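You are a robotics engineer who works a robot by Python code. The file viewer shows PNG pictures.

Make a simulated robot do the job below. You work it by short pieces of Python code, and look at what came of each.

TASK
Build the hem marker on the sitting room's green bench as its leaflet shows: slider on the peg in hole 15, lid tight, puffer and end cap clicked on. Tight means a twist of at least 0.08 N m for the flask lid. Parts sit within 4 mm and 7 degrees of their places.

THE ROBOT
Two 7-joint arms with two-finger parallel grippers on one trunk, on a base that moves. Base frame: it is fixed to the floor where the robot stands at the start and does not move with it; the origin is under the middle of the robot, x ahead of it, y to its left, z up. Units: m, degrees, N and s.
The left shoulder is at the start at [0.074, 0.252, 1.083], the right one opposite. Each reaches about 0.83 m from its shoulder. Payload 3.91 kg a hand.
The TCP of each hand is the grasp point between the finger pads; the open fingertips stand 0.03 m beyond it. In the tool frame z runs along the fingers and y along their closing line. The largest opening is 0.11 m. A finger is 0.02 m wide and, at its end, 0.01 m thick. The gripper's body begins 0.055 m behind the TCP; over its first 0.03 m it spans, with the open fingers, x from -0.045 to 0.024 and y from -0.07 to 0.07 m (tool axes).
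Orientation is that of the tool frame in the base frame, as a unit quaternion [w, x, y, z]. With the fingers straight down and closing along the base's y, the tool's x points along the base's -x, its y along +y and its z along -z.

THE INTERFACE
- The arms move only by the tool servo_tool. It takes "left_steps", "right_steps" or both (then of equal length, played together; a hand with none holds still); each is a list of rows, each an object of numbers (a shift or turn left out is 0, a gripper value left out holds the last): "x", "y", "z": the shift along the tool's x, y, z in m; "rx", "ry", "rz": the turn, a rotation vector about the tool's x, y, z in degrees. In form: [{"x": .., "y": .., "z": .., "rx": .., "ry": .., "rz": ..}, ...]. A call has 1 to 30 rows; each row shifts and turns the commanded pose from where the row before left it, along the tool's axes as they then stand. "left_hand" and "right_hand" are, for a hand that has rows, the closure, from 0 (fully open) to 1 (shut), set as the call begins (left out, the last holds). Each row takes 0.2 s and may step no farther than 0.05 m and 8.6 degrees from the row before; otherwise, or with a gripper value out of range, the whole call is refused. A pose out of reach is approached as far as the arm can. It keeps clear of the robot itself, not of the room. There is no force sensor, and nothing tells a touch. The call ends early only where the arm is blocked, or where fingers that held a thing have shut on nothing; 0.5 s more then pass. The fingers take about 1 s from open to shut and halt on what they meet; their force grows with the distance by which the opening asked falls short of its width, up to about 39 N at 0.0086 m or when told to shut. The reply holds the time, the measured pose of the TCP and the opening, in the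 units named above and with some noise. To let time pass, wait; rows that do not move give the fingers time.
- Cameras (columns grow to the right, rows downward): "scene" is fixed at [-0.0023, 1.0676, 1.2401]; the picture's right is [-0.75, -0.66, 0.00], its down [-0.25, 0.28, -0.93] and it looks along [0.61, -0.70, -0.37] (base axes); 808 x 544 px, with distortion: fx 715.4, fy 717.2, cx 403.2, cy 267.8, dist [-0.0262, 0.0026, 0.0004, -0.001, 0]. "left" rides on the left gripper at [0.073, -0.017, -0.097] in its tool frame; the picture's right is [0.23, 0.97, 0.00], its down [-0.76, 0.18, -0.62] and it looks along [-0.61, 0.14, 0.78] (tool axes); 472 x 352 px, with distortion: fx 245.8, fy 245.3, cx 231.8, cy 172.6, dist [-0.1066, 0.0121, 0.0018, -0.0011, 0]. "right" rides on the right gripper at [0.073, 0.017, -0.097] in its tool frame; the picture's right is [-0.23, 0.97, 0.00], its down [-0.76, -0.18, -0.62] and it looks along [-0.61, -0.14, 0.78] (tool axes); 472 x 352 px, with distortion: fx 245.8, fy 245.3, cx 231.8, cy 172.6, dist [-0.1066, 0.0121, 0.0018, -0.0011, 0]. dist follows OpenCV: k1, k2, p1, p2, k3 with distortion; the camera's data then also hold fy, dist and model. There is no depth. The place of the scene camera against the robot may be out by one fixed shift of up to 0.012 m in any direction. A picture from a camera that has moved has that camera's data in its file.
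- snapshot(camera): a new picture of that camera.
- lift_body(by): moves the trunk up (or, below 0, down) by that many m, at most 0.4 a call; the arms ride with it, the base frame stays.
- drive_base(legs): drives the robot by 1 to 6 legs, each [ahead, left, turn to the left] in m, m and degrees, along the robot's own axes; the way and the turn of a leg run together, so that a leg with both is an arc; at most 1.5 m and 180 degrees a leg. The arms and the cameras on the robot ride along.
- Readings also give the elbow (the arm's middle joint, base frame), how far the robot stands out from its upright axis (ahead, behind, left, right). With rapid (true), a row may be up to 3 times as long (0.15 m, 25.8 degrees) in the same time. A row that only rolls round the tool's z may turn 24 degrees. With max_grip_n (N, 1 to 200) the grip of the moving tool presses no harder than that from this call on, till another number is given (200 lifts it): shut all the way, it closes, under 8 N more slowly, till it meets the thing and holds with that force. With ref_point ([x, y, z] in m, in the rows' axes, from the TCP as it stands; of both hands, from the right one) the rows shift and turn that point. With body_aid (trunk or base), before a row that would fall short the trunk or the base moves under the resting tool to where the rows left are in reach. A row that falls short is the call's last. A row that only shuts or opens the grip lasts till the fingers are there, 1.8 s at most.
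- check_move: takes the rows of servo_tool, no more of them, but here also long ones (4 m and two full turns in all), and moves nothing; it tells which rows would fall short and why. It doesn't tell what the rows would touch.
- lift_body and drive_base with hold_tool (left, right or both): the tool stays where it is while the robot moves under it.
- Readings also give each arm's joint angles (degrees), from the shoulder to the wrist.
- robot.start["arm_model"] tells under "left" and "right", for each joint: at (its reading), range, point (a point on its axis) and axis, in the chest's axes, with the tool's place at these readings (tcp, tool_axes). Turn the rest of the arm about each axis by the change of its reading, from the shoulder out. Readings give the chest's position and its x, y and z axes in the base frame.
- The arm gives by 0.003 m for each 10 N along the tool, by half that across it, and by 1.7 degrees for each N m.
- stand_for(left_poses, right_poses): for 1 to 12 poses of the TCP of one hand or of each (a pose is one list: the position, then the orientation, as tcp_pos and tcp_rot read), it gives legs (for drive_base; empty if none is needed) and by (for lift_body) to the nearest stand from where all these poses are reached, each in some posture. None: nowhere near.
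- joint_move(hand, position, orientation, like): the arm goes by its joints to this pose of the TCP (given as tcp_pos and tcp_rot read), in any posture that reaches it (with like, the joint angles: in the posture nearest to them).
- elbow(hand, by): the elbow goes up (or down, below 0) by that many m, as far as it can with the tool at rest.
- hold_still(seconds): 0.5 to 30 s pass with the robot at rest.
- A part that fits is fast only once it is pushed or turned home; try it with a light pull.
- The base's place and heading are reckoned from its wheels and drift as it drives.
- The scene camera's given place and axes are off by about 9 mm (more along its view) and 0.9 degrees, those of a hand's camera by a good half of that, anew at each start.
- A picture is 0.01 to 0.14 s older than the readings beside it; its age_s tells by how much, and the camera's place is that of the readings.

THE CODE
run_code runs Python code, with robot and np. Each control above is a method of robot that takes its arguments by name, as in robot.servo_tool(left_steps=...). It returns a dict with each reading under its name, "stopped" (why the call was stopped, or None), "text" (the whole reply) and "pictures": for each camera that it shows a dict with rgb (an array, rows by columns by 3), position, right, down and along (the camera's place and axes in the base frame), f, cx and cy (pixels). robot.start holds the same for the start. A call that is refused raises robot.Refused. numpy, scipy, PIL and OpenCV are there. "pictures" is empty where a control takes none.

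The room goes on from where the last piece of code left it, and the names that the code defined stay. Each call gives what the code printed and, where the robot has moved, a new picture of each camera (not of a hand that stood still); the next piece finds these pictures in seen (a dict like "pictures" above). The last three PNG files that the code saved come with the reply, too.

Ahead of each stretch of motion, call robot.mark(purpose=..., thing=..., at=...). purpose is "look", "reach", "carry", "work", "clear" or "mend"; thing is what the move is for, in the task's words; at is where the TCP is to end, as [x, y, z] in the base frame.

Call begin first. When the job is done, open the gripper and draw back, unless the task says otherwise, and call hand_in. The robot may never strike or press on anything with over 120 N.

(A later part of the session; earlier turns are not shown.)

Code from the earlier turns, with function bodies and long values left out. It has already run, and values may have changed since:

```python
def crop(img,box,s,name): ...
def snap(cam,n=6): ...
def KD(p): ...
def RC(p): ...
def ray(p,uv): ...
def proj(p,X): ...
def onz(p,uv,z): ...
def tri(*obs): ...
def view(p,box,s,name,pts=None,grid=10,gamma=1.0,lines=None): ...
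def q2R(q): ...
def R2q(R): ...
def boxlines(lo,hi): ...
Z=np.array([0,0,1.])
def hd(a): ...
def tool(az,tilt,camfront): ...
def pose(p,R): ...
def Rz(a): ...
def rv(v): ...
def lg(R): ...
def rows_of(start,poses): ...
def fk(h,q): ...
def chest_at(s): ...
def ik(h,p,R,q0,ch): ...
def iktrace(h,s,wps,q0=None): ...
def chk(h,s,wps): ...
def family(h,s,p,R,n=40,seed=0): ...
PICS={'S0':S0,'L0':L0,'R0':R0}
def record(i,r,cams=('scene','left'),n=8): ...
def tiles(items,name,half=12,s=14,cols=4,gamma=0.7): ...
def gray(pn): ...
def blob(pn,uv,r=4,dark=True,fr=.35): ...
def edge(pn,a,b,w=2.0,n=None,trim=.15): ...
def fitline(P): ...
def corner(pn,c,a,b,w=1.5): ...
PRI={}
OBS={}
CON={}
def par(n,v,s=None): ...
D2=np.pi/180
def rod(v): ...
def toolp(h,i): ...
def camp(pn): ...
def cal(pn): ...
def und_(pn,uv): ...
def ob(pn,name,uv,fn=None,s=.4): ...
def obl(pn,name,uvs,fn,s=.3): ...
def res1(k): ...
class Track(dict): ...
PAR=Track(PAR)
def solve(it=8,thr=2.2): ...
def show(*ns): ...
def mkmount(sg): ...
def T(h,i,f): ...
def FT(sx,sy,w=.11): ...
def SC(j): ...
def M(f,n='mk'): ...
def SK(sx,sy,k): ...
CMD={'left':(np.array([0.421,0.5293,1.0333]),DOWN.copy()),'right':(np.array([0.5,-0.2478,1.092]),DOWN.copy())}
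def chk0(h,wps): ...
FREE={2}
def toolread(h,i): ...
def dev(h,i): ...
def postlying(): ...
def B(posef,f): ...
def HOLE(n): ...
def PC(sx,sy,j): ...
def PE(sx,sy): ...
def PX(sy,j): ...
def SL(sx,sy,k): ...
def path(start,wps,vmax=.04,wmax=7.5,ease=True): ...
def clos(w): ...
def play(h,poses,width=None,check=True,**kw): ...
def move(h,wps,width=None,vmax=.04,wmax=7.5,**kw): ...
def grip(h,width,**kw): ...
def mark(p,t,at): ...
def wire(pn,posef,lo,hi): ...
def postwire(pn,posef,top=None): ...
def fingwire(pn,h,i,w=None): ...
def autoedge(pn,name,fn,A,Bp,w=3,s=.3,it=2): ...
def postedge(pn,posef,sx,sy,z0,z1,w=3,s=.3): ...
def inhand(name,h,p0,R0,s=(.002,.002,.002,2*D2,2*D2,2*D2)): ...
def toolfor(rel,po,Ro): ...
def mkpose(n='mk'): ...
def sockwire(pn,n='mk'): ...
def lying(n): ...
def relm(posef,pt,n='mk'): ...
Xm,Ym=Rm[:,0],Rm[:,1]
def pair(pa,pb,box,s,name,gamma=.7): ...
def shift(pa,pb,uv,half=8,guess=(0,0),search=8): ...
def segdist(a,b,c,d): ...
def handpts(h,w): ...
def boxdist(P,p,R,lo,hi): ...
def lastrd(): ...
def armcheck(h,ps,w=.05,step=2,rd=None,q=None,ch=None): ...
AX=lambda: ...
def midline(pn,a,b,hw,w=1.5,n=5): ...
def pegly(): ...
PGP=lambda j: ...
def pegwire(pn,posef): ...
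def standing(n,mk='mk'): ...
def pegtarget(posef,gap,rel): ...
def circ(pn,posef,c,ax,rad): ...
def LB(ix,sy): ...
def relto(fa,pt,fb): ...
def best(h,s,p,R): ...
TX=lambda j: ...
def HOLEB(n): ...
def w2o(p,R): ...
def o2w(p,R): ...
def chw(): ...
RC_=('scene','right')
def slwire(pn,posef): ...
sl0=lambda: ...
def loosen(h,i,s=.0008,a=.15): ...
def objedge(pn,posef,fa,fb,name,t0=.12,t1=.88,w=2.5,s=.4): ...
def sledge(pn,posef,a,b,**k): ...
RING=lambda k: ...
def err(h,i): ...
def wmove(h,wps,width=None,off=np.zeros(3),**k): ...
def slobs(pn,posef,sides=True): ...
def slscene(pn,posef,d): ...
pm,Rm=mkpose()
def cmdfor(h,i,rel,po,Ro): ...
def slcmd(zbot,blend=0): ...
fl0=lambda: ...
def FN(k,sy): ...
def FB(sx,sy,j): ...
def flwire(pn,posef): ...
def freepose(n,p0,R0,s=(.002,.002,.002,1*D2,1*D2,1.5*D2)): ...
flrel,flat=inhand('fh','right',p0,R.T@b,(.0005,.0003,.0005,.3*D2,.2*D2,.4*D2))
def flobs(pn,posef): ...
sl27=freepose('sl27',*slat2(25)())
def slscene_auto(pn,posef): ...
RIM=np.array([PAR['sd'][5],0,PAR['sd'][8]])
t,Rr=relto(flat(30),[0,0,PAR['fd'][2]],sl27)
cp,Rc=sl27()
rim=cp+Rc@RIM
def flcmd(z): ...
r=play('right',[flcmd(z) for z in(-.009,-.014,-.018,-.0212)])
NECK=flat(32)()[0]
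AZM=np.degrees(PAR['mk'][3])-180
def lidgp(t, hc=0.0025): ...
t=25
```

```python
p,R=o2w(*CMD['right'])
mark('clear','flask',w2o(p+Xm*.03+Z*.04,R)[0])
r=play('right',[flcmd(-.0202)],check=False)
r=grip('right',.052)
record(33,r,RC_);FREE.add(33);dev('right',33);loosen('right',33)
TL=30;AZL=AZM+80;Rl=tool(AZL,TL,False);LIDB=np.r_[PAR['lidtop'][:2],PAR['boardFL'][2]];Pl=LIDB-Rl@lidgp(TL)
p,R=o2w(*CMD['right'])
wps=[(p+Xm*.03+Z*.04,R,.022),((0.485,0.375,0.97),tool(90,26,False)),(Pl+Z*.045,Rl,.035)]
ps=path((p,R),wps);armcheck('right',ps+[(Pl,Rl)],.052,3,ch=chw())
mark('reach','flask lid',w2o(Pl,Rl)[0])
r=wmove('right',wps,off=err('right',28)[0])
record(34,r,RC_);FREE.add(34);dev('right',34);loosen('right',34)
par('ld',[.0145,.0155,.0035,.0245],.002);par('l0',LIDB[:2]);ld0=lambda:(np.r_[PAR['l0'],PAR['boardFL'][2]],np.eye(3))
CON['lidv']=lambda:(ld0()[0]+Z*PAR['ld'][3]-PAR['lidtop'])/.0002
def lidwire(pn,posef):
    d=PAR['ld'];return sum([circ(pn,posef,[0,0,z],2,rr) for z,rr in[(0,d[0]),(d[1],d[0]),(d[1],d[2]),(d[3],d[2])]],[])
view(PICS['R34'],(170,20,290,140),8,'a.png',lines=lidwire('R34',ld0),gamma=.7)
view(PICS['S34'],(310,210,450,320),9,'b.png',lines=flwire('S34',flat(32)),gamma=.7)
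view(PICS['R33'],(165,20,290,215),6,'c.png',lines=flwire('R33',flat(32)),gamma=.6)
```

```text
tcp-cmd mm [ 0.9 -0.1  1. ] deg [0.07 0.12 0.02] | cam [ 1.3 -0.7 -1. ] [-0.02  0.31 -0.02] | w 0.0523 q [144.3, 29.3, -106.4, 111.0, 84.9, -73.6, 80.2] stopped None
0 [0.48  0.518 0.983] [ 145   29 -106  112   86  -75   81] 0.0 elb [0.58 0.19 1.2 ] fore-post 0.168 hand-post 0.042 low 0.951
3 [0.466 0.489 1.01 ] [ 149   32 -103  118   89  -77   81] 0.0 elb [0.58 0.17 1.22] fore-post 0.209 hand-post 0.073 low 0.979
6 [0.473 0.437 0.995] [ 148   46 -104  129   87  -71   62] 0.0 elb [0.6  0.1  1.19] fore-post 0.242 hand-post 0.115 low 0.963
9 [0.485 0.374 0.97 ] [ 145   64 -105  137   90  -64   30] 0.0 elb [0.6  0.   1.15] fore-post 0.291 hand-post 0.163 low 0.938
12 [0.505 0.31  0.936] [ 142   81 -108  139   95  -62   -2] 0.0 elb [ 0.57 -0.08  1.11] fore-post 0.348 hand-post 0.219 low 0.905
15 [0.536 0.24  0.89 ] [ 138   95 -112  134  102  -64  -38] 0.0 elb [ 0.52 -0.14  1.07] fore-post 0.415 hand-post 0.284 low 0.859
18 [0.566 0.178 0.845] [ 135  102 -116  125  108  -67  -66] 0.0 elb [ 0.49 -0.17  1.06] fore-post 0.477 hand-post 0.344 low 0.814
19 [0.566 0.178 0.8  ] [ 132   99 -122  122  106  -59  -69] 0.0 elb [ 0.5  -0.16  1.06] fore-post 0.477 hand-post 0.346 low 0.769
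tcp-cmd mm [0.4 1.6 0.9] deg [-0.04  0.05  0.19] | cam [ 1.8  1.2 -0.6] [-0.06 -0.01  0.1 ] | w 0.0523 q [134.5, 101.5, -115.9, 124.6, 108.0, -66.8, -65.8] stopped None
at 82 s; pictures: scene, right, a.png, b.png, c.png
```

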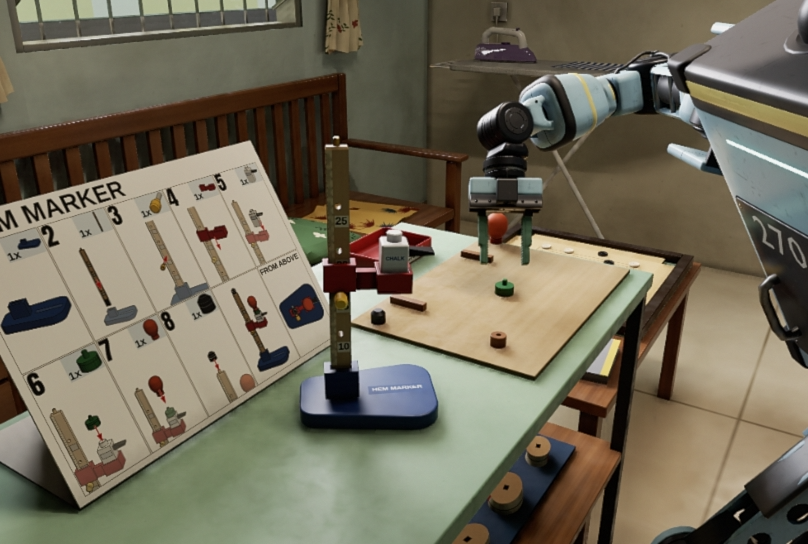

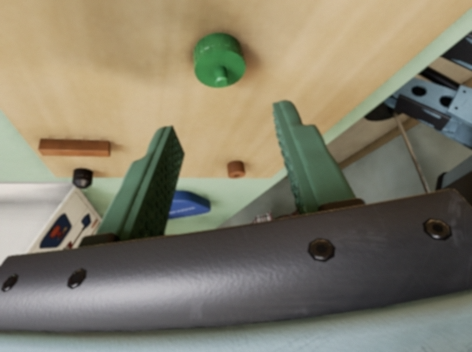

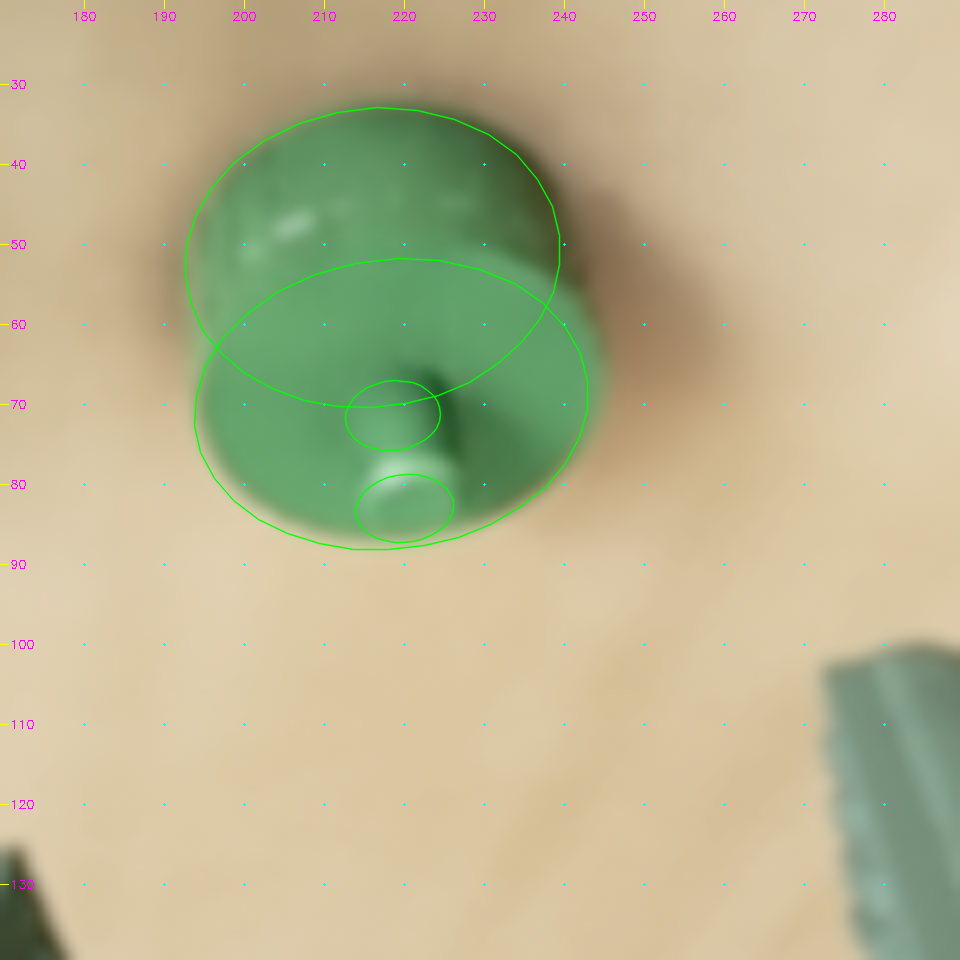

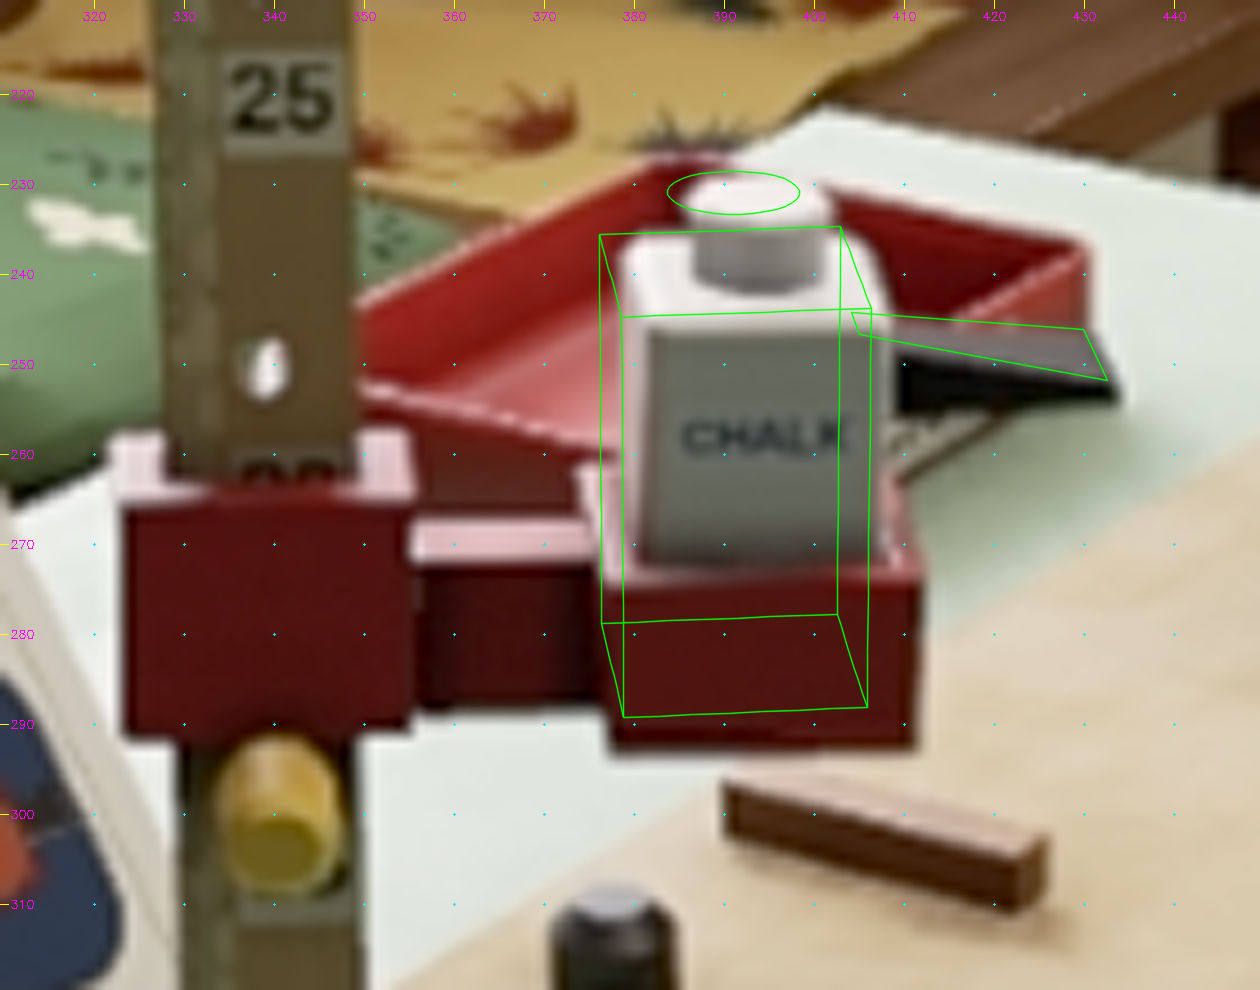

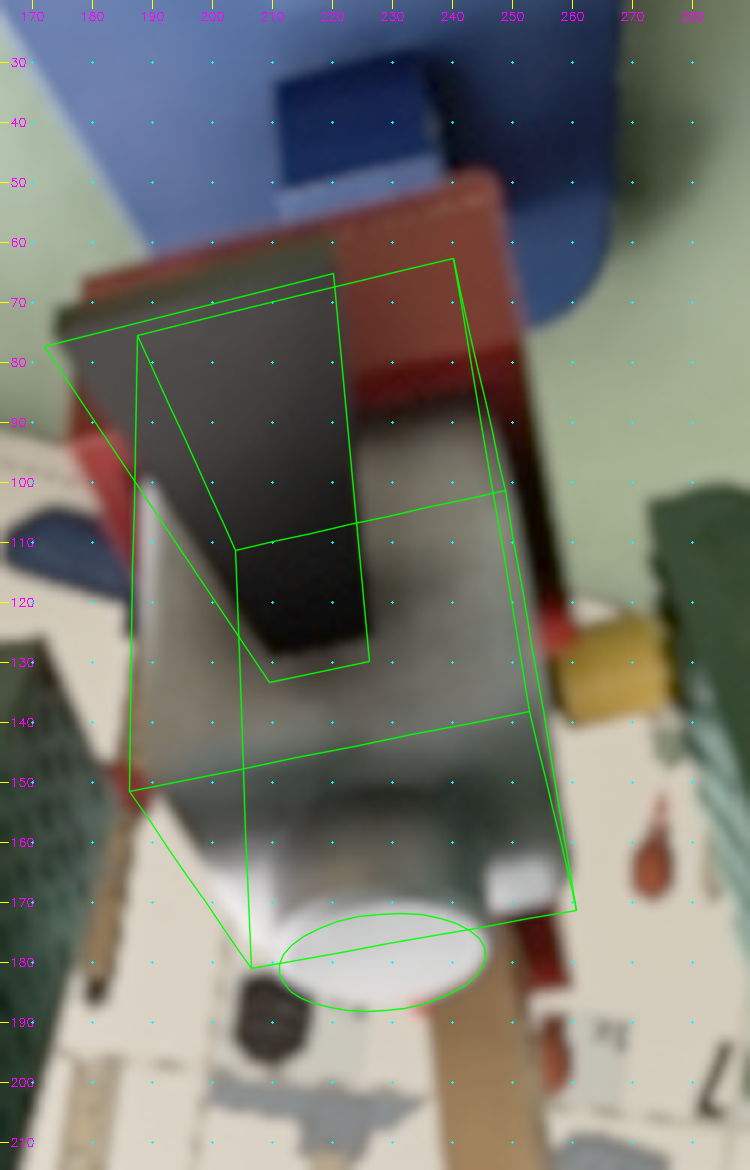

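```python
def ptedge(pn,uv,tan,w):
    t=np.array(tan)/np.linalg.norm(tan);return edge(pn,uv-t*.5,uv+t*.5,w,n=2,trim=0).mean(0)
def circobs(pn,posef,zr,angs,name,w=2.5,s=.6):
    """angles relative to the direction toward the camera"""
    p,R=posef();c=cal(pn);v=R.T@(c['position']-p);a0=np.arctan2(v[1],v[0]);out=[]
    for a in angs:
        th=a0+a*D2;e=np.array([np.cos(th),np.sin(th),0]);tg_=np.array([-e[1],e[0],0])*.001
        f=B(posef,lambda e=e,tg_=tg_:[e*zr()[1]+Z*zr()[0]-tg_,e*zr()[1]+Z*zr()[0]+tg_])
        U=proj(c,f());q=ptedge(pn,U.mean(0),U[1]-U[0],w);obl(pn,f'{name}{a}',q[None],f,s);out.append(q)
    return np.array(out)
def sideobs(pn,posef,rf,z0,z1,name,sides=(-1,1),w=2.5,s=.4):
    p,R=posef();c=cal(pn);v=R.T@(c['position']-p);a0=np.arctan2(v[1],v[0]);out=[]
    for sg in sides:
        th=a0+sg*np.arccos(rf()/np.hypot(v[0],v[1]));e=np.array([np.cos(th),np.sin(th),0])
        f=B(posef,lambda e=e:[e*rf()+Z*z0,e*rf()+Z*z1]);out.append(autoedge(pn,f'{name}{sg}',f,*f(),w,s))
    return np.vstack(out)
LB0=lambda:(0,PAR['ld'][0]);LT0=lambda:(PAR['ld'][1],PAR['ld'][0])
E=[circobs('R34',ld0,LB0,[-60,-30,0,30],'lb'),circobs('R34',ld0,LT0,[100,130,155,205,230,260],'lt')]
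sideobs('S34',ld0,lambda:PAR['ld'][0],.002,.013,'ls',w=1.5);circobs('S34',ld0,LT0,[140,220],'lt',w=1.5,s=.4);circobs('L8',ld0,LB0,[-50,0,50],'lb');circobs('L8',ld0,LT0,[110,130,230,250],'lt')
ob('R34','brown',blob('R34',proj(cal('R34'),PAR['brown'])[0],3),s=1.)
fl34=freepose('fl34',*flat(32)(),(.004,.002,.001,1*D2,1.5*D2,1.5*D2))
ob('S34','neck',(393.9,231.9),B(fl34,lambda:[0,0,0]),s=.3)
ob('R33','neck',(228.2,178.6),B(fl34,lambda:[0,0,0]),s=.8);ob('R33','fn1',(210,129.6),B(fl34,FN(6,1)),s=1);ob('R33','fn2',(226.6,126),B(fl34,FN(6,-1)),s=1);ob('R33','fn3',(220.5,59),B(fl34,FN(3,-1)),s=1)
ob('R33','sk',(210.2,33.6),M(SK(1,1,'b')),s=.5)
s_=shift('S32','S34',(428,250),5,search=4);print(s_);par('nzf',[.044,0,-.022],.002)
u0=proj(cal('S32'),B(flat(32),lambda:PAR['nzf'])())[0];ob('S32','nzf',u0,B(flat(32),lambda:PAR['nzf']),s=.2);ob('S34','nzf',u0+s_[:2],B(fl34,lambda:PAR['nzf']),s=.2);ob('S32','neck',(390.9,230.7),B(flat(32),lambda:[0,0,0]),s=.3)
solve(thr=3);show('ld','l0','nright34');print(relm(fl34,np.zeros(3)),err('right',34)[0])
Pl=ld0()[0]-Rl@lidgp(TL)
r=wmove('right',[(Pl+Z*.018,Rl,.018),(Pl,Rl,.01)],.046,off=err('right',34)[0])
record(35,r,RC_);FREE.add(35);dev('right',35);loosen('right',35)
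view(PICS['R35'],(170,75,290,195),8,'a.png',lines=lidwire('R35',ld0),gamma=.7)
view(PICS['S35'],(470,250,540,310),12,'b.png',lines=lidwire('S35',ld0)+fingwire('S35','right',35),gamma=.7)
```

```text
(2.0, 1.5, 0.945)
chi2 269.8 n 779
ld [0.0146 0.0154 0.0035 0.024 ] +- [0.0002 0.0004 0.002  0.0005]
l0 [0.5588 0.1872] +- [0.0004 0.0004]
nright34 [ 0.0002  0.0005  0.0007  0.0001 -0.0005 -0.0006] +- [0.0005 0.0005 0.0006 0.0025 0.0025 0.0025]
(array([ 63.33,   0.17, 162.  ]), array([-0.52,  1.72,  0.27])) [0.0009 0.0014 0.0008]
tcp-cmd mm [0.9 0.3 0. ] deg [0.08 0.02 0.14] | cam [ 1.2 -0.2 -1.1] [-0.04 -0.03  0.24] | w 0.0463 q [129.5, 99.4, -120.7, 122.1, 106.1, -58.4, -69.8] stopped None
at 83 s; pictures: scene, right, a.png, b.png
```

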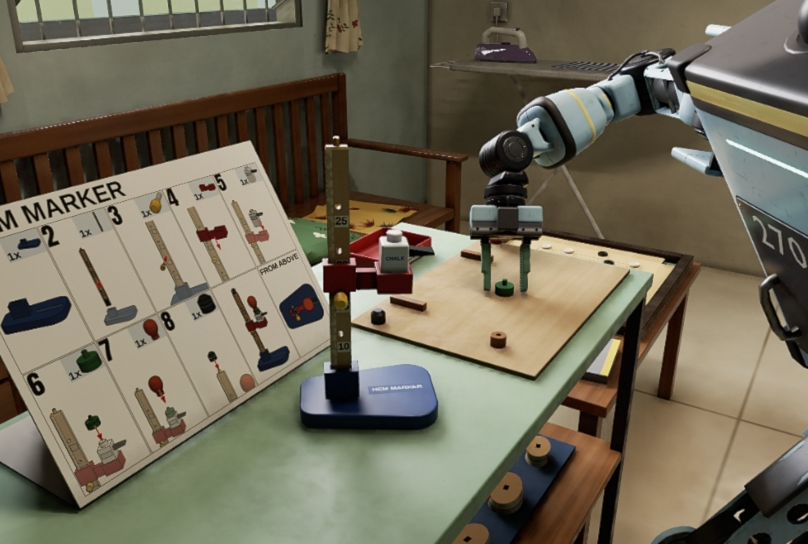

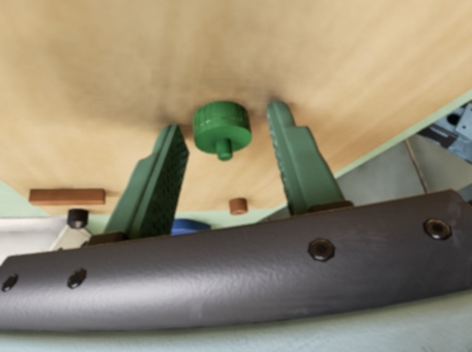

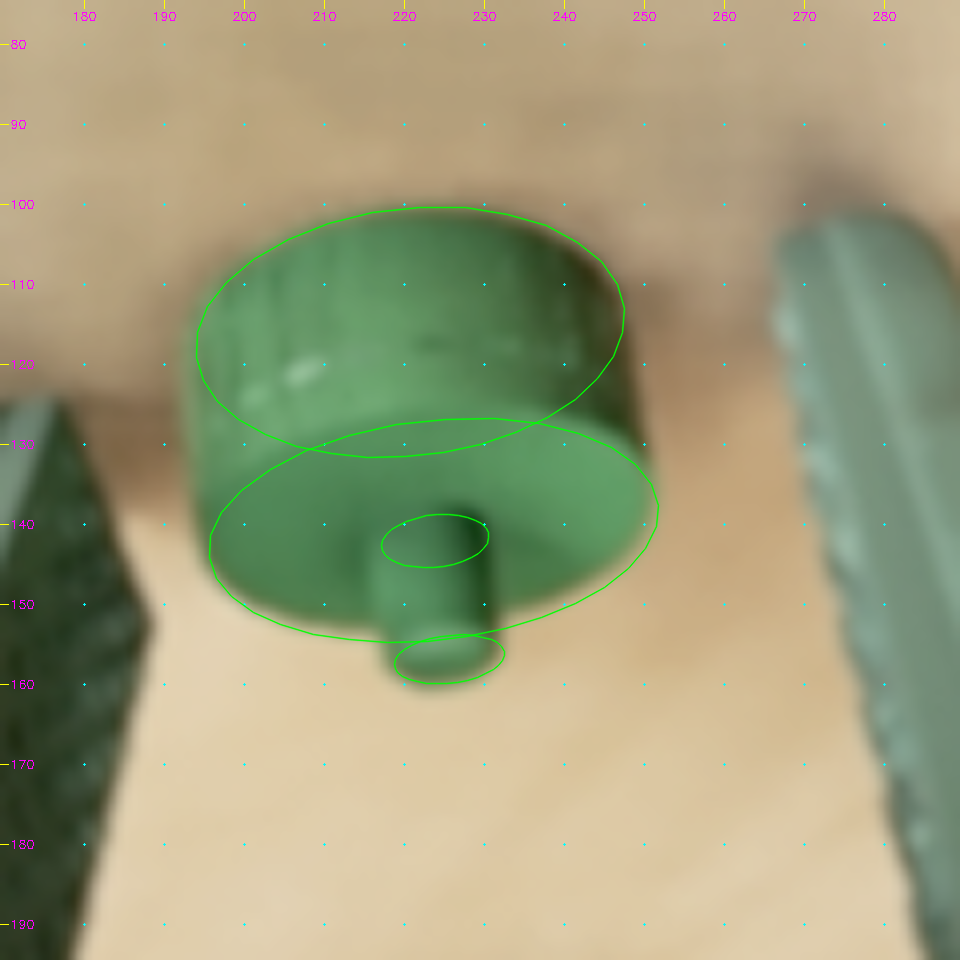

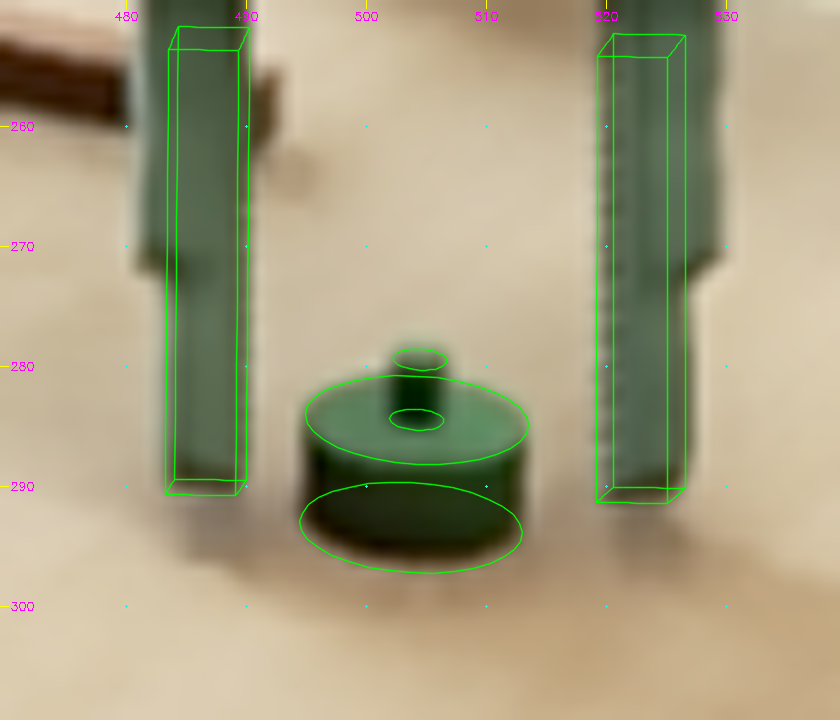

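```python
r=play('right',[CMD['right']]*2,0.0,check=False,max_grip_n=16)
record(36,r,RC_);FREE.add(36);dev('right',36);loosen('right',36)
circobs('R35',ld0,LB0,[-60,-30,0,30],'lb');circobs('R35',ld0,LT0,[100,125,150,210,235,260],'lt');solve(thr=3)
p,R=toolp('right',35);a,b=ld0();p0=R.T@(a-p);print(p0,lidgp(TL));p0[1]=0
ldrel,ldat=inhand('lh','right',p0,R.T@Rz(AZL),(.0005,.0003,.0005,.5*D2,.5*D2,.5*D2))
CON['lhz']=lambda:(ldat(36)()[0][2]-PAR['boardFL'][2])/.0002
E=np.vstack([circobs('R36',ldat(36),LB0,[-50,-25,0,25],'lb'),circobs('R36',ldat(36),LT0,[135,150,210,225],'lt')]);solve(thr=3);print(ldrel())
view(PICS['R36'],(170,75,290,195),8,'c.png',lines=lidwire('R36',ldat(36)),pts=E,gamma=.7)
NECK=fl34()[0];RN=Rm@rod([0,1.5*D2,0])
def lidR(a): return RN@Rz(180+a)
tg=toolfor(ldrel(),NECK+RN[:,2]*.007,lidR(80))
p,R=o2w(*CMD['right'])
wps=[(p+Z*.04,R,.02),((0.53,0.35,0.97),R),(tg[0]+Ym*.035+Xm*.012+Z*.016,tg[1]),(tg[0]+Z*.008,tg[1],.022),(tg[0],tg[1],.01)]
ps=path((p,R),wps);armcheck('right',ps+[(tg[0]-Z*.017,tg[1])],.03,2,ch=chw());print(len(ps),chk0('right',[w2o(*x) for x in ps]))
HP=handpts('right',.03);ps34=standing('ps34');PAR['ps34'][3]=1*D2;PRI['ps34'][0][3]=1*D2
mind=min(boxdist(a+HP@b.T,*ps34(),(-.012,-.005,0),(.012,.005,.171)) for a,b in ps);print(mind);assert mind>.012
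mark('carry','flask lid',w2o(tg[0]-Z*.013,tg[1])[0])
r=wmove('right',wps,off=err('right',30)[0]*.5)
record(37,r,RC_);FREE.add(37);dev('right',37);loosen('right',37)
view(PICS['R37'],(160,20,320,195),7,'a.png',lines=lidwire('R37',ldat(37))+flwire('R37',fl34),gamma=.6)
view(PICS['S37'],(350,180,445,280),11,'b.png',lines=lidwire('S37',ldat(37)),gamma=.6)
```

```text
tcp-cmd mm [ 0.9  0.3 -0.2] deg [0.08 0.02 0.14] | cam [ 1.3 -0.2 -1.2] [-0.05 -0.01  0.23] | w 0.0292 q [129.5, 99.3, -120.7, 122.1, 106.1, -58.4, -69.8] stopped None
chi2 271.4 n 789
[ 0.0054 -0.0015  0.0344] [0.007  0.     0.0343]
chi2 272.0 n 798
(array([ 0.0051, -0.0001,  0.0342]), array([[-0.865 , -0.0025, -0.5018],
       [-0.0022,  1.    , -0.0012],
       [ 0.5018,  0.    , -0.865 ]]))
0 [0.565 0.177 0.81 ] [ 130  100 -119  123  106  -60  -69] 0.0 elb [ 0.5  -0.17  1.07] fore-post 0.479 hand-post 0.352 low 0.779
2 [0.564 0.179 0.85 ] [ 133  102 -114  125  108  -67  -65] 0.0 elb [ 0.49 -0.17  1.06] fore-post 0.476 hand-post 0.348 low 0.819
4 [0.553 0.229 0.898] [ 137   95 -109  128  111  -69  -54] 0.0 elb [ 0.52 -0.14  1.08] fore-post 0.426 hand-post 0.298 low 0.867
6 [0.537 0.308 0.946] [ 140   80 -106  126  113  -67  -40] 0.0 elb [ 0.57 -0.07  1.11] fore-post 0.346 hand-post 0.218 low 0.915
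8 [0.526 0.381 0.988] [ 142   65 -103  119  116  -66  -33] 0.0 elb [ 0.6  -0.    1.14] fore-post 0.281 hand-post 0.144 low 0.957
10 [0.519 0.457 1.026] [ 143   52 -101  108  119  -65  -30] 0.0 elb [0.61 0.07 1.17] fore-post 0.227 hand-post 0.068 low 0.994
12 [0.501 0.508 1.027] [ 142   43 -100  102  118  -63  -28] 0.0 elb [0.6  0.12 1.18] fore-post 0.183 hand-post 0.027 low 0.995
14 [0.496 0.514 1.015] [ 141   42 -101  102  117  -61  -27] 0.0 elb [0.6  0.13 1.17] fore-post 0.170 hand-post 0.024 low 0.983
15 [0.496 0.514 0.998] [ 140   42 -102  103  116  -60  -27] 0.0 elb [0.6  0.13 1.17] fore-post 0.161 hand-post 0.024 low 0.966
15 every row is in reach
0.02031835435154723
tcp-cmd mm [-1.1  1.   1. ] deg [-0.29  0.04  0.17] | cam [-0.3  0.1 -1.3] [-0.25  0.    0.15] | w 0.0291 q [142.2, 41.2, -102.0, 101.7, 118.2, -61.2, -27.5] stopped None
at 88 s; pictures: scene, right, c.png, a.png, b.png
```

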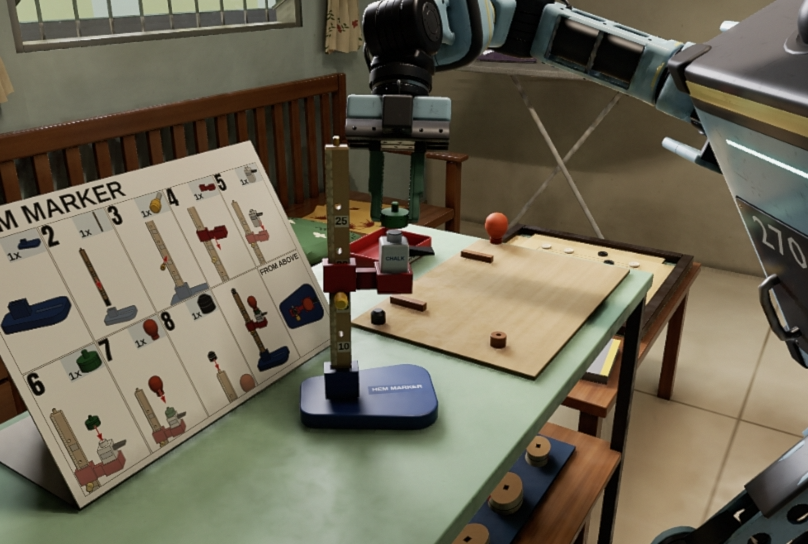

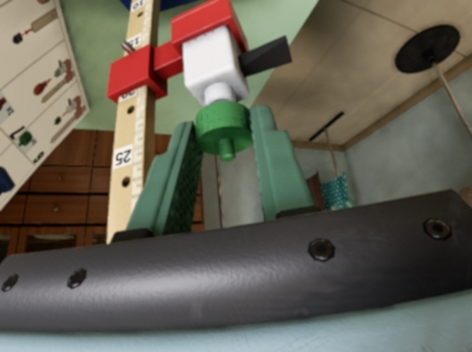

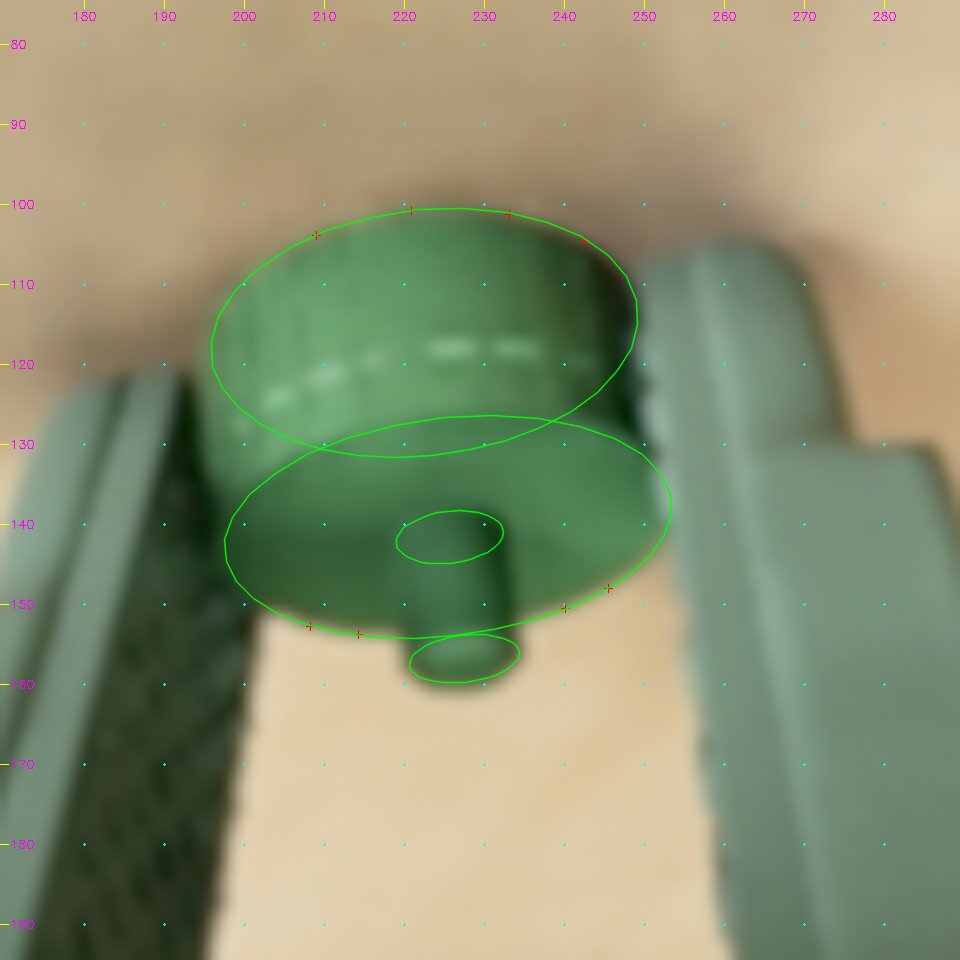

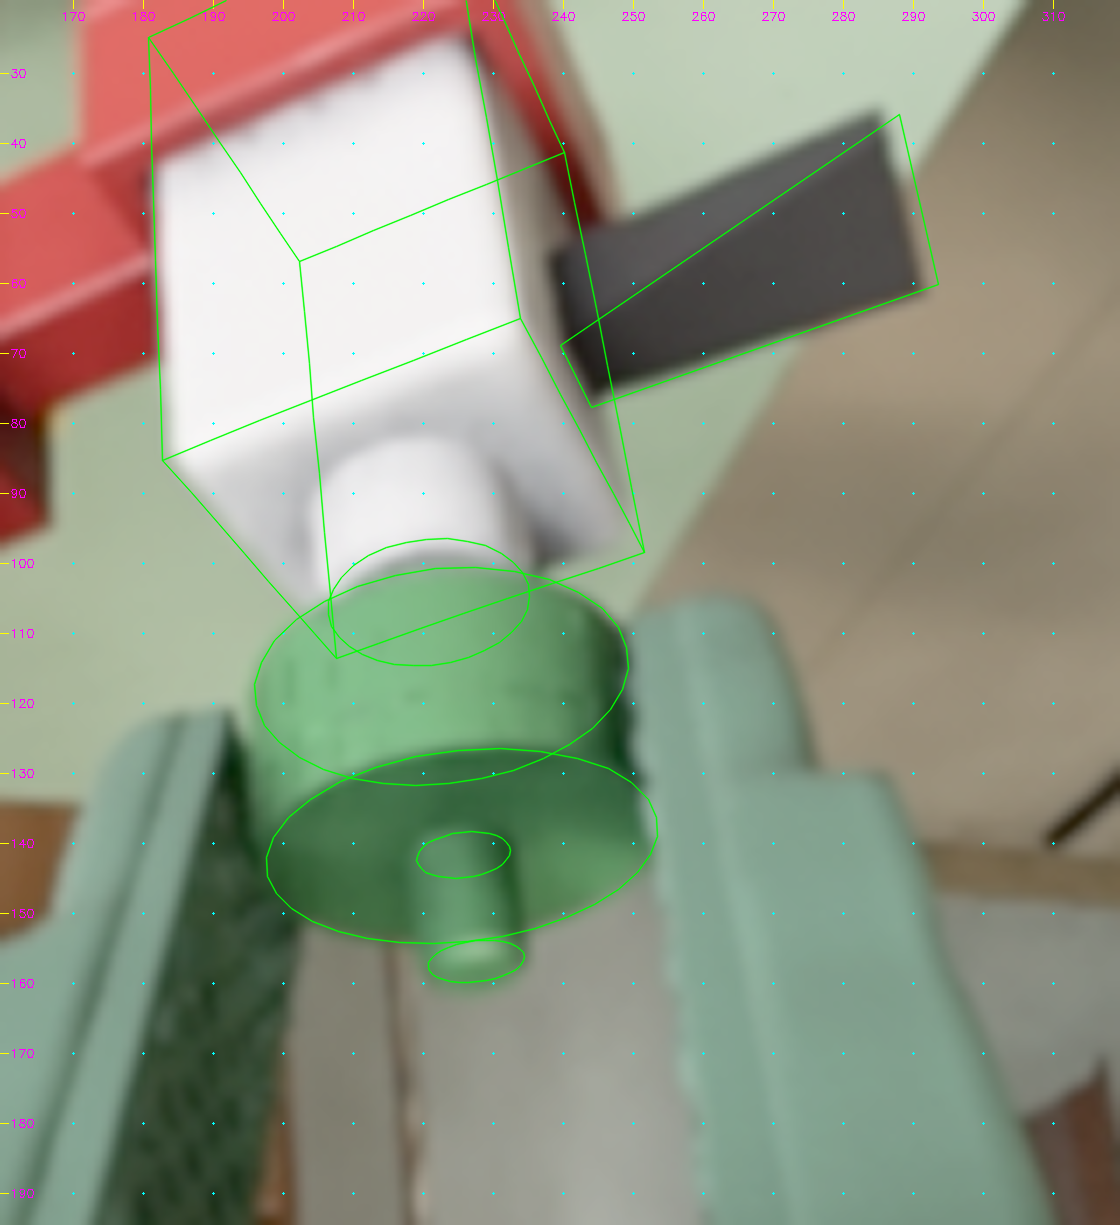

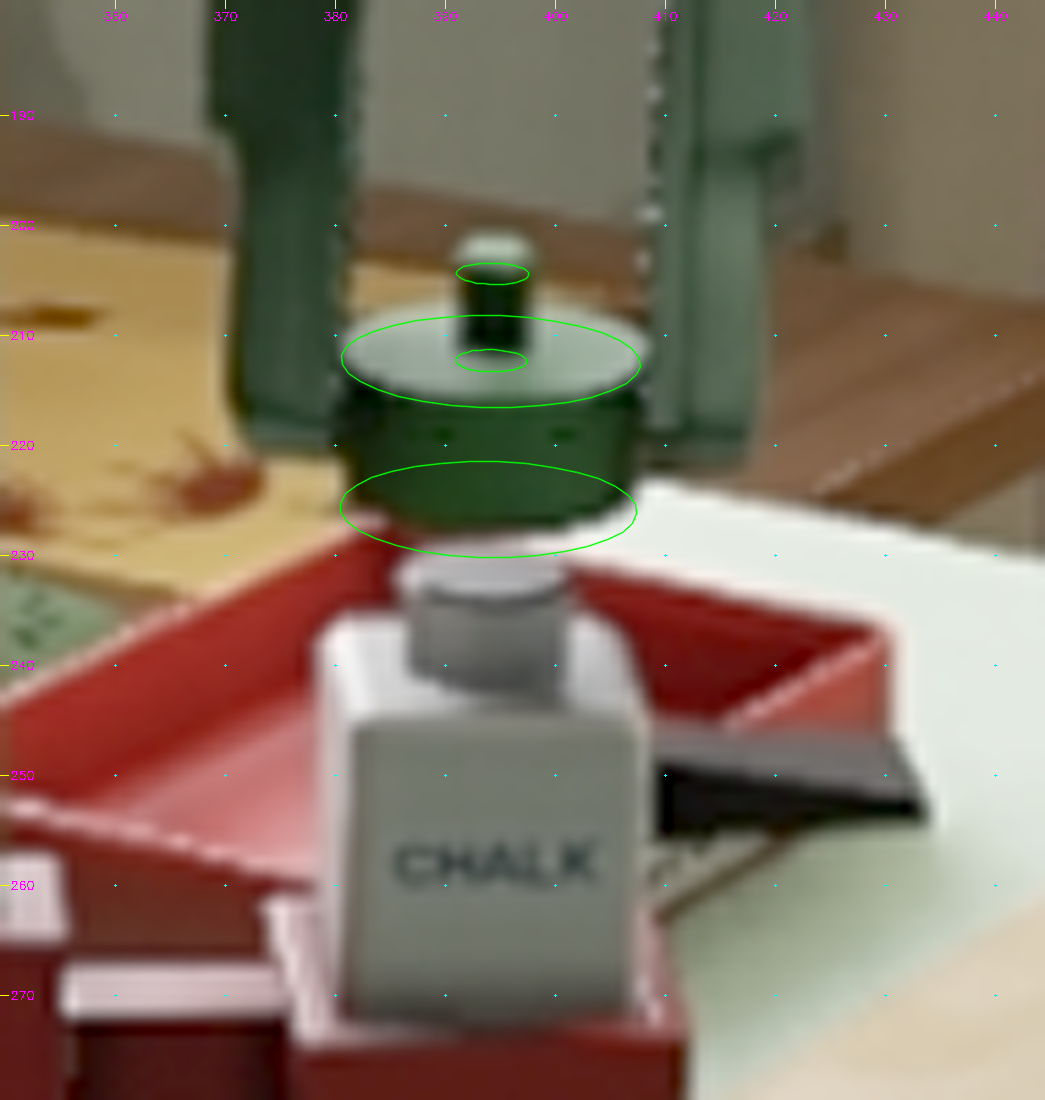

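```python
loosen('right',37,.0012)
ob('S37','nip',(394.5,202.1),B(ldat(37),lambda:[0,0,PAR['ld'][3]]),s=.3);ob('S37','ltc',(394.4,211.5),B(ldat(37),lambda:[0,0,PAR['ld'][1]]),s=.3)
ob('R37','fn1',(285.3,34.6),B(fl34,FN(3,1)),s=1);ob('R37','fn2',(292.3,61.3),B(fl34,FN(3,-1)),s=1.5);ob('R37','fn3',(243.5,77),B(fl34,FN(6,-1)),s=.8)
solve(thr=3)
E=np.vstack([sideobs('R37',fl34,lambda:.008,-.008,-.001,'nk',w=2),objedge('R37',fl34,FB(1,-1,1),FB(-1,-1,1),'fe',t0=.1,t1=.3,w=3,s=1.2)])
circobs('S37',ldat(37),LB0,[15,40],'lb',w=1.5,s=.4)
circobs('R37',ldat(37),LB0,[-50,-25,0],'lb');circobs('R37',ldat(37),LT0,[135,150,210,225],'lt')
# calibrate the same rounded edge on the earlier view
objedge('R27',fl0,FB(-1,1,1),FB(-1,-1,1),'fe',t0=.75,t1=.9,w=3,s=1.2)
sl34=freepose('sl34',*sl27())
slscene('S34',sl34,{(-1,-1,'o'):(322.4,265.8),(-1,-1,'b'):(322.8,292.6),(1,-1,'b'):(355.5,291.3),(-1,-1,'cb'):(376.8,294.2),(1,-1,'cb'):(411.8,293.3),(1,-1,'co'):(412.4,274.3),(-1,-1,'co'):(376.3,275)})
for n,uv in[(25,(125.3,181.5))]: ob('R37',f'p{n}',blob('R37',uv,7),B(ps34,HOLEB(n)),s=.7)
for sx,sy in[(-1,1),(1,-1)]:
    postedge('S34',ps34,sx,sy,-.08,-.03,1.5);postedge('S34',ps34,sx,sy,.06,.1,1.8)
s_=shift('S9','S34',(329,101),7,(6,44));print(s_);ob('S34','topf',(328.9+s_[0],102.0+s_[1]),B(ps34,lambda:PAR['topf']),s=.3)
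CON['slon']=lambda:relto(sl34,[0,0,-.015],ps34)[0][:2]/.0004
CON['flin']=lambda:(relto(fl34,[0,0,PAR['fd'][2]+.01],sl34)[0]-RIM+[0,0,.0097])/[.0005,.0005,.0007]
solve(thr=3);show('nright37','ld','ps34','fd')
t,Rr=relto(ldat(37),[0,0,0],fl34);print(t*1000,Rr[:,2],relm(fl34,np.zeros(3)),err('right',37)[0])
view(PICS['R37'],(100,0,300,195),6,'a.png',lines=lidwire('R37',ldat(37))+flwire('R37',fl34)+slwire('R37',sl34)+postwire('R37',ps34,.12),pts=E,gamma=.6)
```

```text
chi2 279.9 n 808
(7.2, 43.4, 0.957)
chi2 359.6 n 855
  big ('R37', 'nk-1') (np.float64(5.6), np.float64(-0.34))
  big ('R37', 'nk1') (np.float64(3.5), np.float64(-0.09))
  big ('R37', 'lb0') [3.9]
nright37 [ 0.0001 -0.0007  0.0009 -0.0011 -0.0002  0.0008] +- [0.0005 0.0005 0.0004 0.0025 0.0026 0.0025]
ld [0.0147 0.0149 0.0035 0.0244] +- [0.0001 0.0003 0.002  0.0003]
ps34 [-0.0001  0.     -0.0016  0.0171 -0.0047] +- [0.0002 0.0002 0.0032 0.0013 0.0147]
fd [ 0.0149 -0.0111 -0.0616  0.0446  0.0092 -0.0225  0.015   0.0039 -0.0174] +- [0.0001 0.0006 0.0003 0.0003 0.0001 0.0004 0.0002 0.0001 0.0003]
[ 0.4465 -0.3869  8.5377] [-0.0126 -0.0111  0.9999] (array([ 63.32,   0.43, 161.92]), array([-0.86,  1.87,  0.52])) [-0.0004 -0.0004  0.0008]
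at 88 s; pictures: a.png
```

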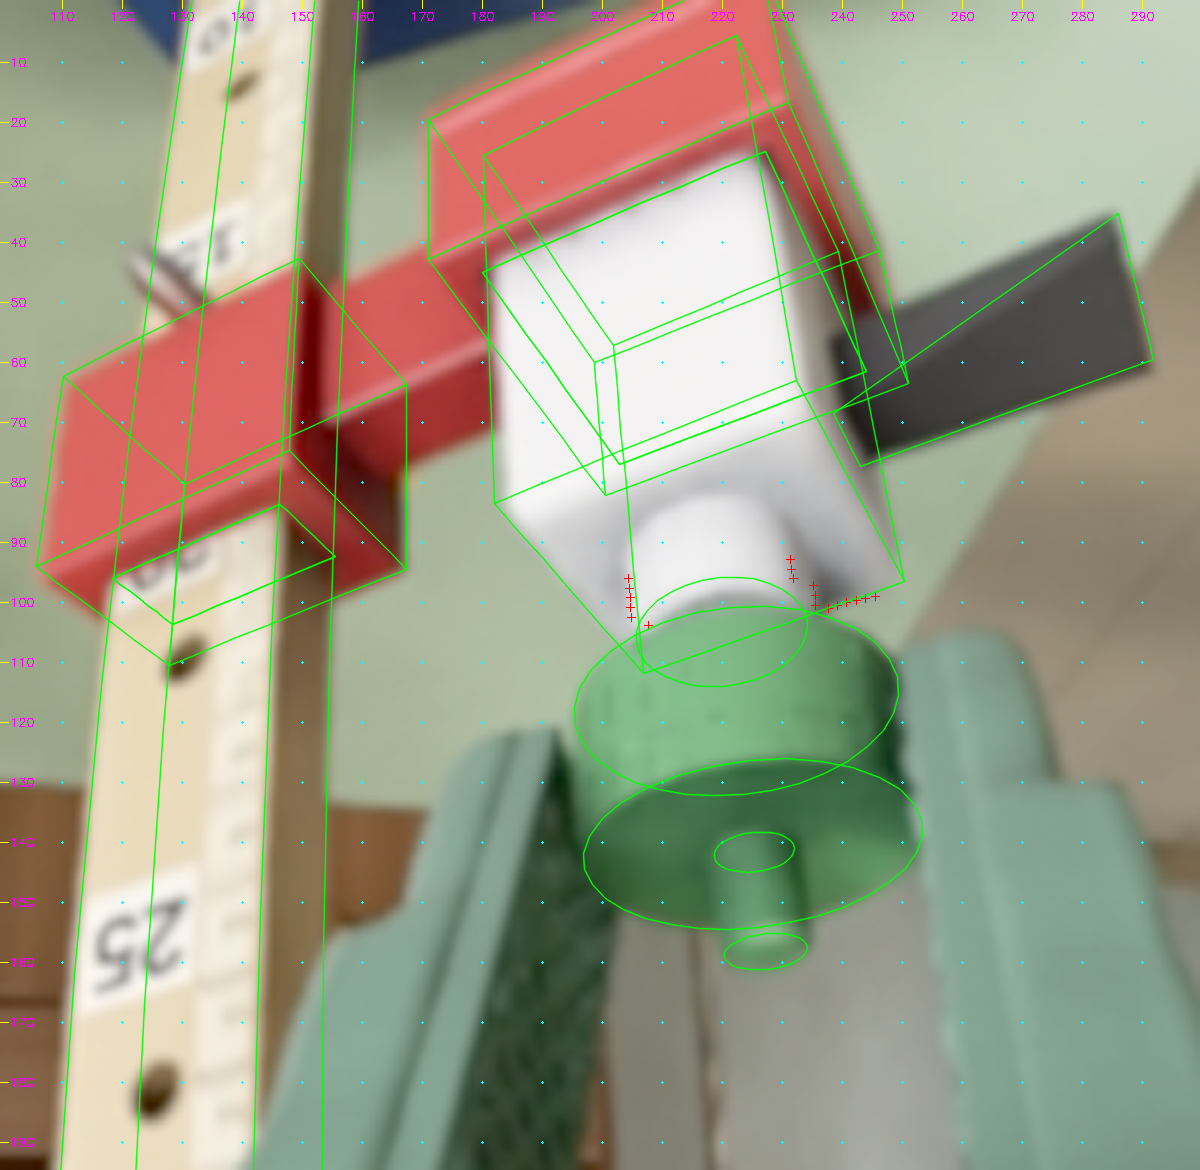

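```python
for k in [('R37','nk-1'),('R37','nk1'),('R37','lb0')]: del OBS[k]
NECK=fl34()[0];RN=Rm@rod([-.4*D2,1.7*D2,0])
def lidcmd(a,z): return cmdfor('right',37,ldrel(),NECK+RN[:,2]*z,lidR(a))
r=play('right',[lidcmd(80,z) for z in(.005,.002,0,-.002,-.004,-.0065)])
record(38,r,RC_);dev('right',38);loosen('right',38)
def status(i):
    pn=f'S{i}';print('cup',shift('S34',pn,(380,288),6),shift('S34',pn,(409,289),6),'chalk',shift('S34',pn,(395,258),7),'base',shift('S34',pn,(375,389),7),shift('S34',pn,(417,386),7),'top',shift('S34',pn,(334,146),8))
def lidz(v):
    zs=np.linspace(-.015,.01,26);return np.interp(-v,-proj(cal('S37'),NECK+np.outer(zs+PAR['ld'][3],RN[:,2]))[:,1],zs)*1000
status(38);s_=shift('S37','S38',(394,208),8,(0,13));print('lid',s_,'depth',lidz(202.1+s_[1]),'inhand',shift('R37','R38',(227,152),10))
view(PICS['S38'],(350,190,445,280),11,'b.png',gamma=.6)
```

```text
tcp-cmd mm [ 0.2 -0.1  3.5] deg [ 0.17 -0.05  0.11] | cam [-0.1 -0.9  2. ] [0.23 0.07 0.21] | w 0.0291 q [141.7, 41.9, -103.5, 102.9, 117.2, -58.4, -28.0] stopped None
cup (0.0, 0.1, 0.998) (0.0, 0.3, 0.999) chalk (-0.1, -0.1, 0.981) base (0.1, 0.0, 0.981) (0.0, 0.0, 0.997) top (0.1, -0.1, 0.991)
lid (-0.3, 10.1, 0.872) depth -2.4677008149319466 inhand (0.0, 0.0, 0.984)
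at 90 s; pictures: scene, right, b.png
```

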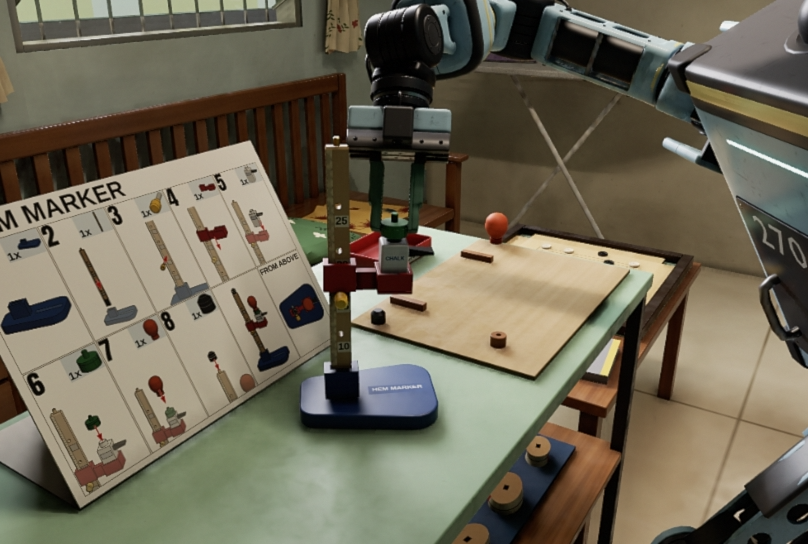

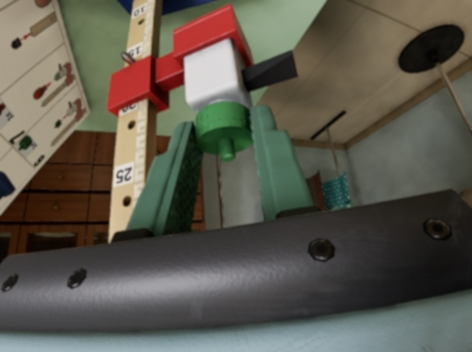

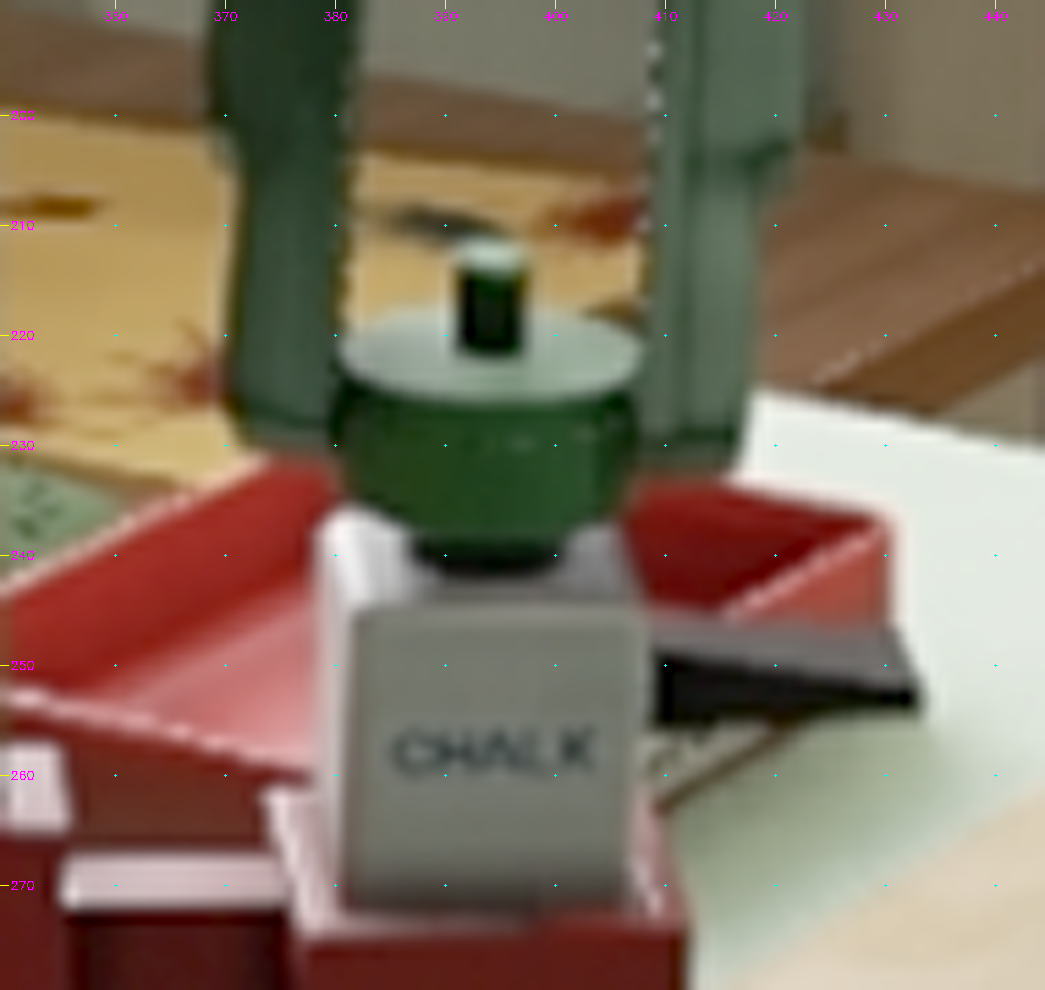

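```python
mark('work','flask lid',lidcmd(-80,-.0075)[0])
e0=(err('right',30)[0]+err('right',33)[0])/2-np.array([0,0,.0004]);e80=err('right',37)[0];print(e0,e80)
def lidcmd(a,z):
    p,R=toolfor(ldrel(),NECK+RN[:,2]*z,lidR(a));k=np.clip(a/80,0,1);return w2o(p-(e80*k+e0*(1-k)),R)
def stroke(a0,a1,z0,z1,step=8):
    n=int(np.ceil(abs(a1-a0)/step));return [lidcmd(a0+(a1-a0)*i/n,z0+(z1-z0)*i/n) for i in range(1,n+1)]
r=play('right',stroke(80,0,-.006,-.006))
record(39,r,RC_);dev('right',39);loosen('right',39);status(39)
print('inhand',shift('R37','R39',(227,152),10))
view(PICS['S39'],(350,190,445,280),11,'b.png',gamma=.6,lines=lidwire('S39',lambda:(NECK-RN[:,2]*.0025,RN)))
view(PICS['R39'],(160,0,300,195),6,'a.png',lines=lidwire('R39',ldat(39))+flwire('R39',fl34),gamma=.55)
```

```text
[ 0.0005 -0.001  -0.0011] [-0.0004 -0.0004  0.0008]
tcp-cmd mm [-2.5  0.1  0. ] deg [ 0.14 -0.32 -0.17] | cam [-0.8 -0.7 -1. ] [ 0.04 -0.24 -0.24] | w 0.0291 q [152.8, 28.9, -111.0, 117.3, 80.2, -70.3, 88.2] stopped None
cup (0.0, 0.9, 0.997) (0.2, 1.1, 0.998) chalk (0.1, 1.0, 0.953) base (0.1, 0.0, 0.982) (0.0, 0.0, 0.998) top (0.5, 0.3, 0.973)
inhand (-8.0, 1.6, 0.695)
at 92 s; pictures: scene, right, b.png, a.png
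```

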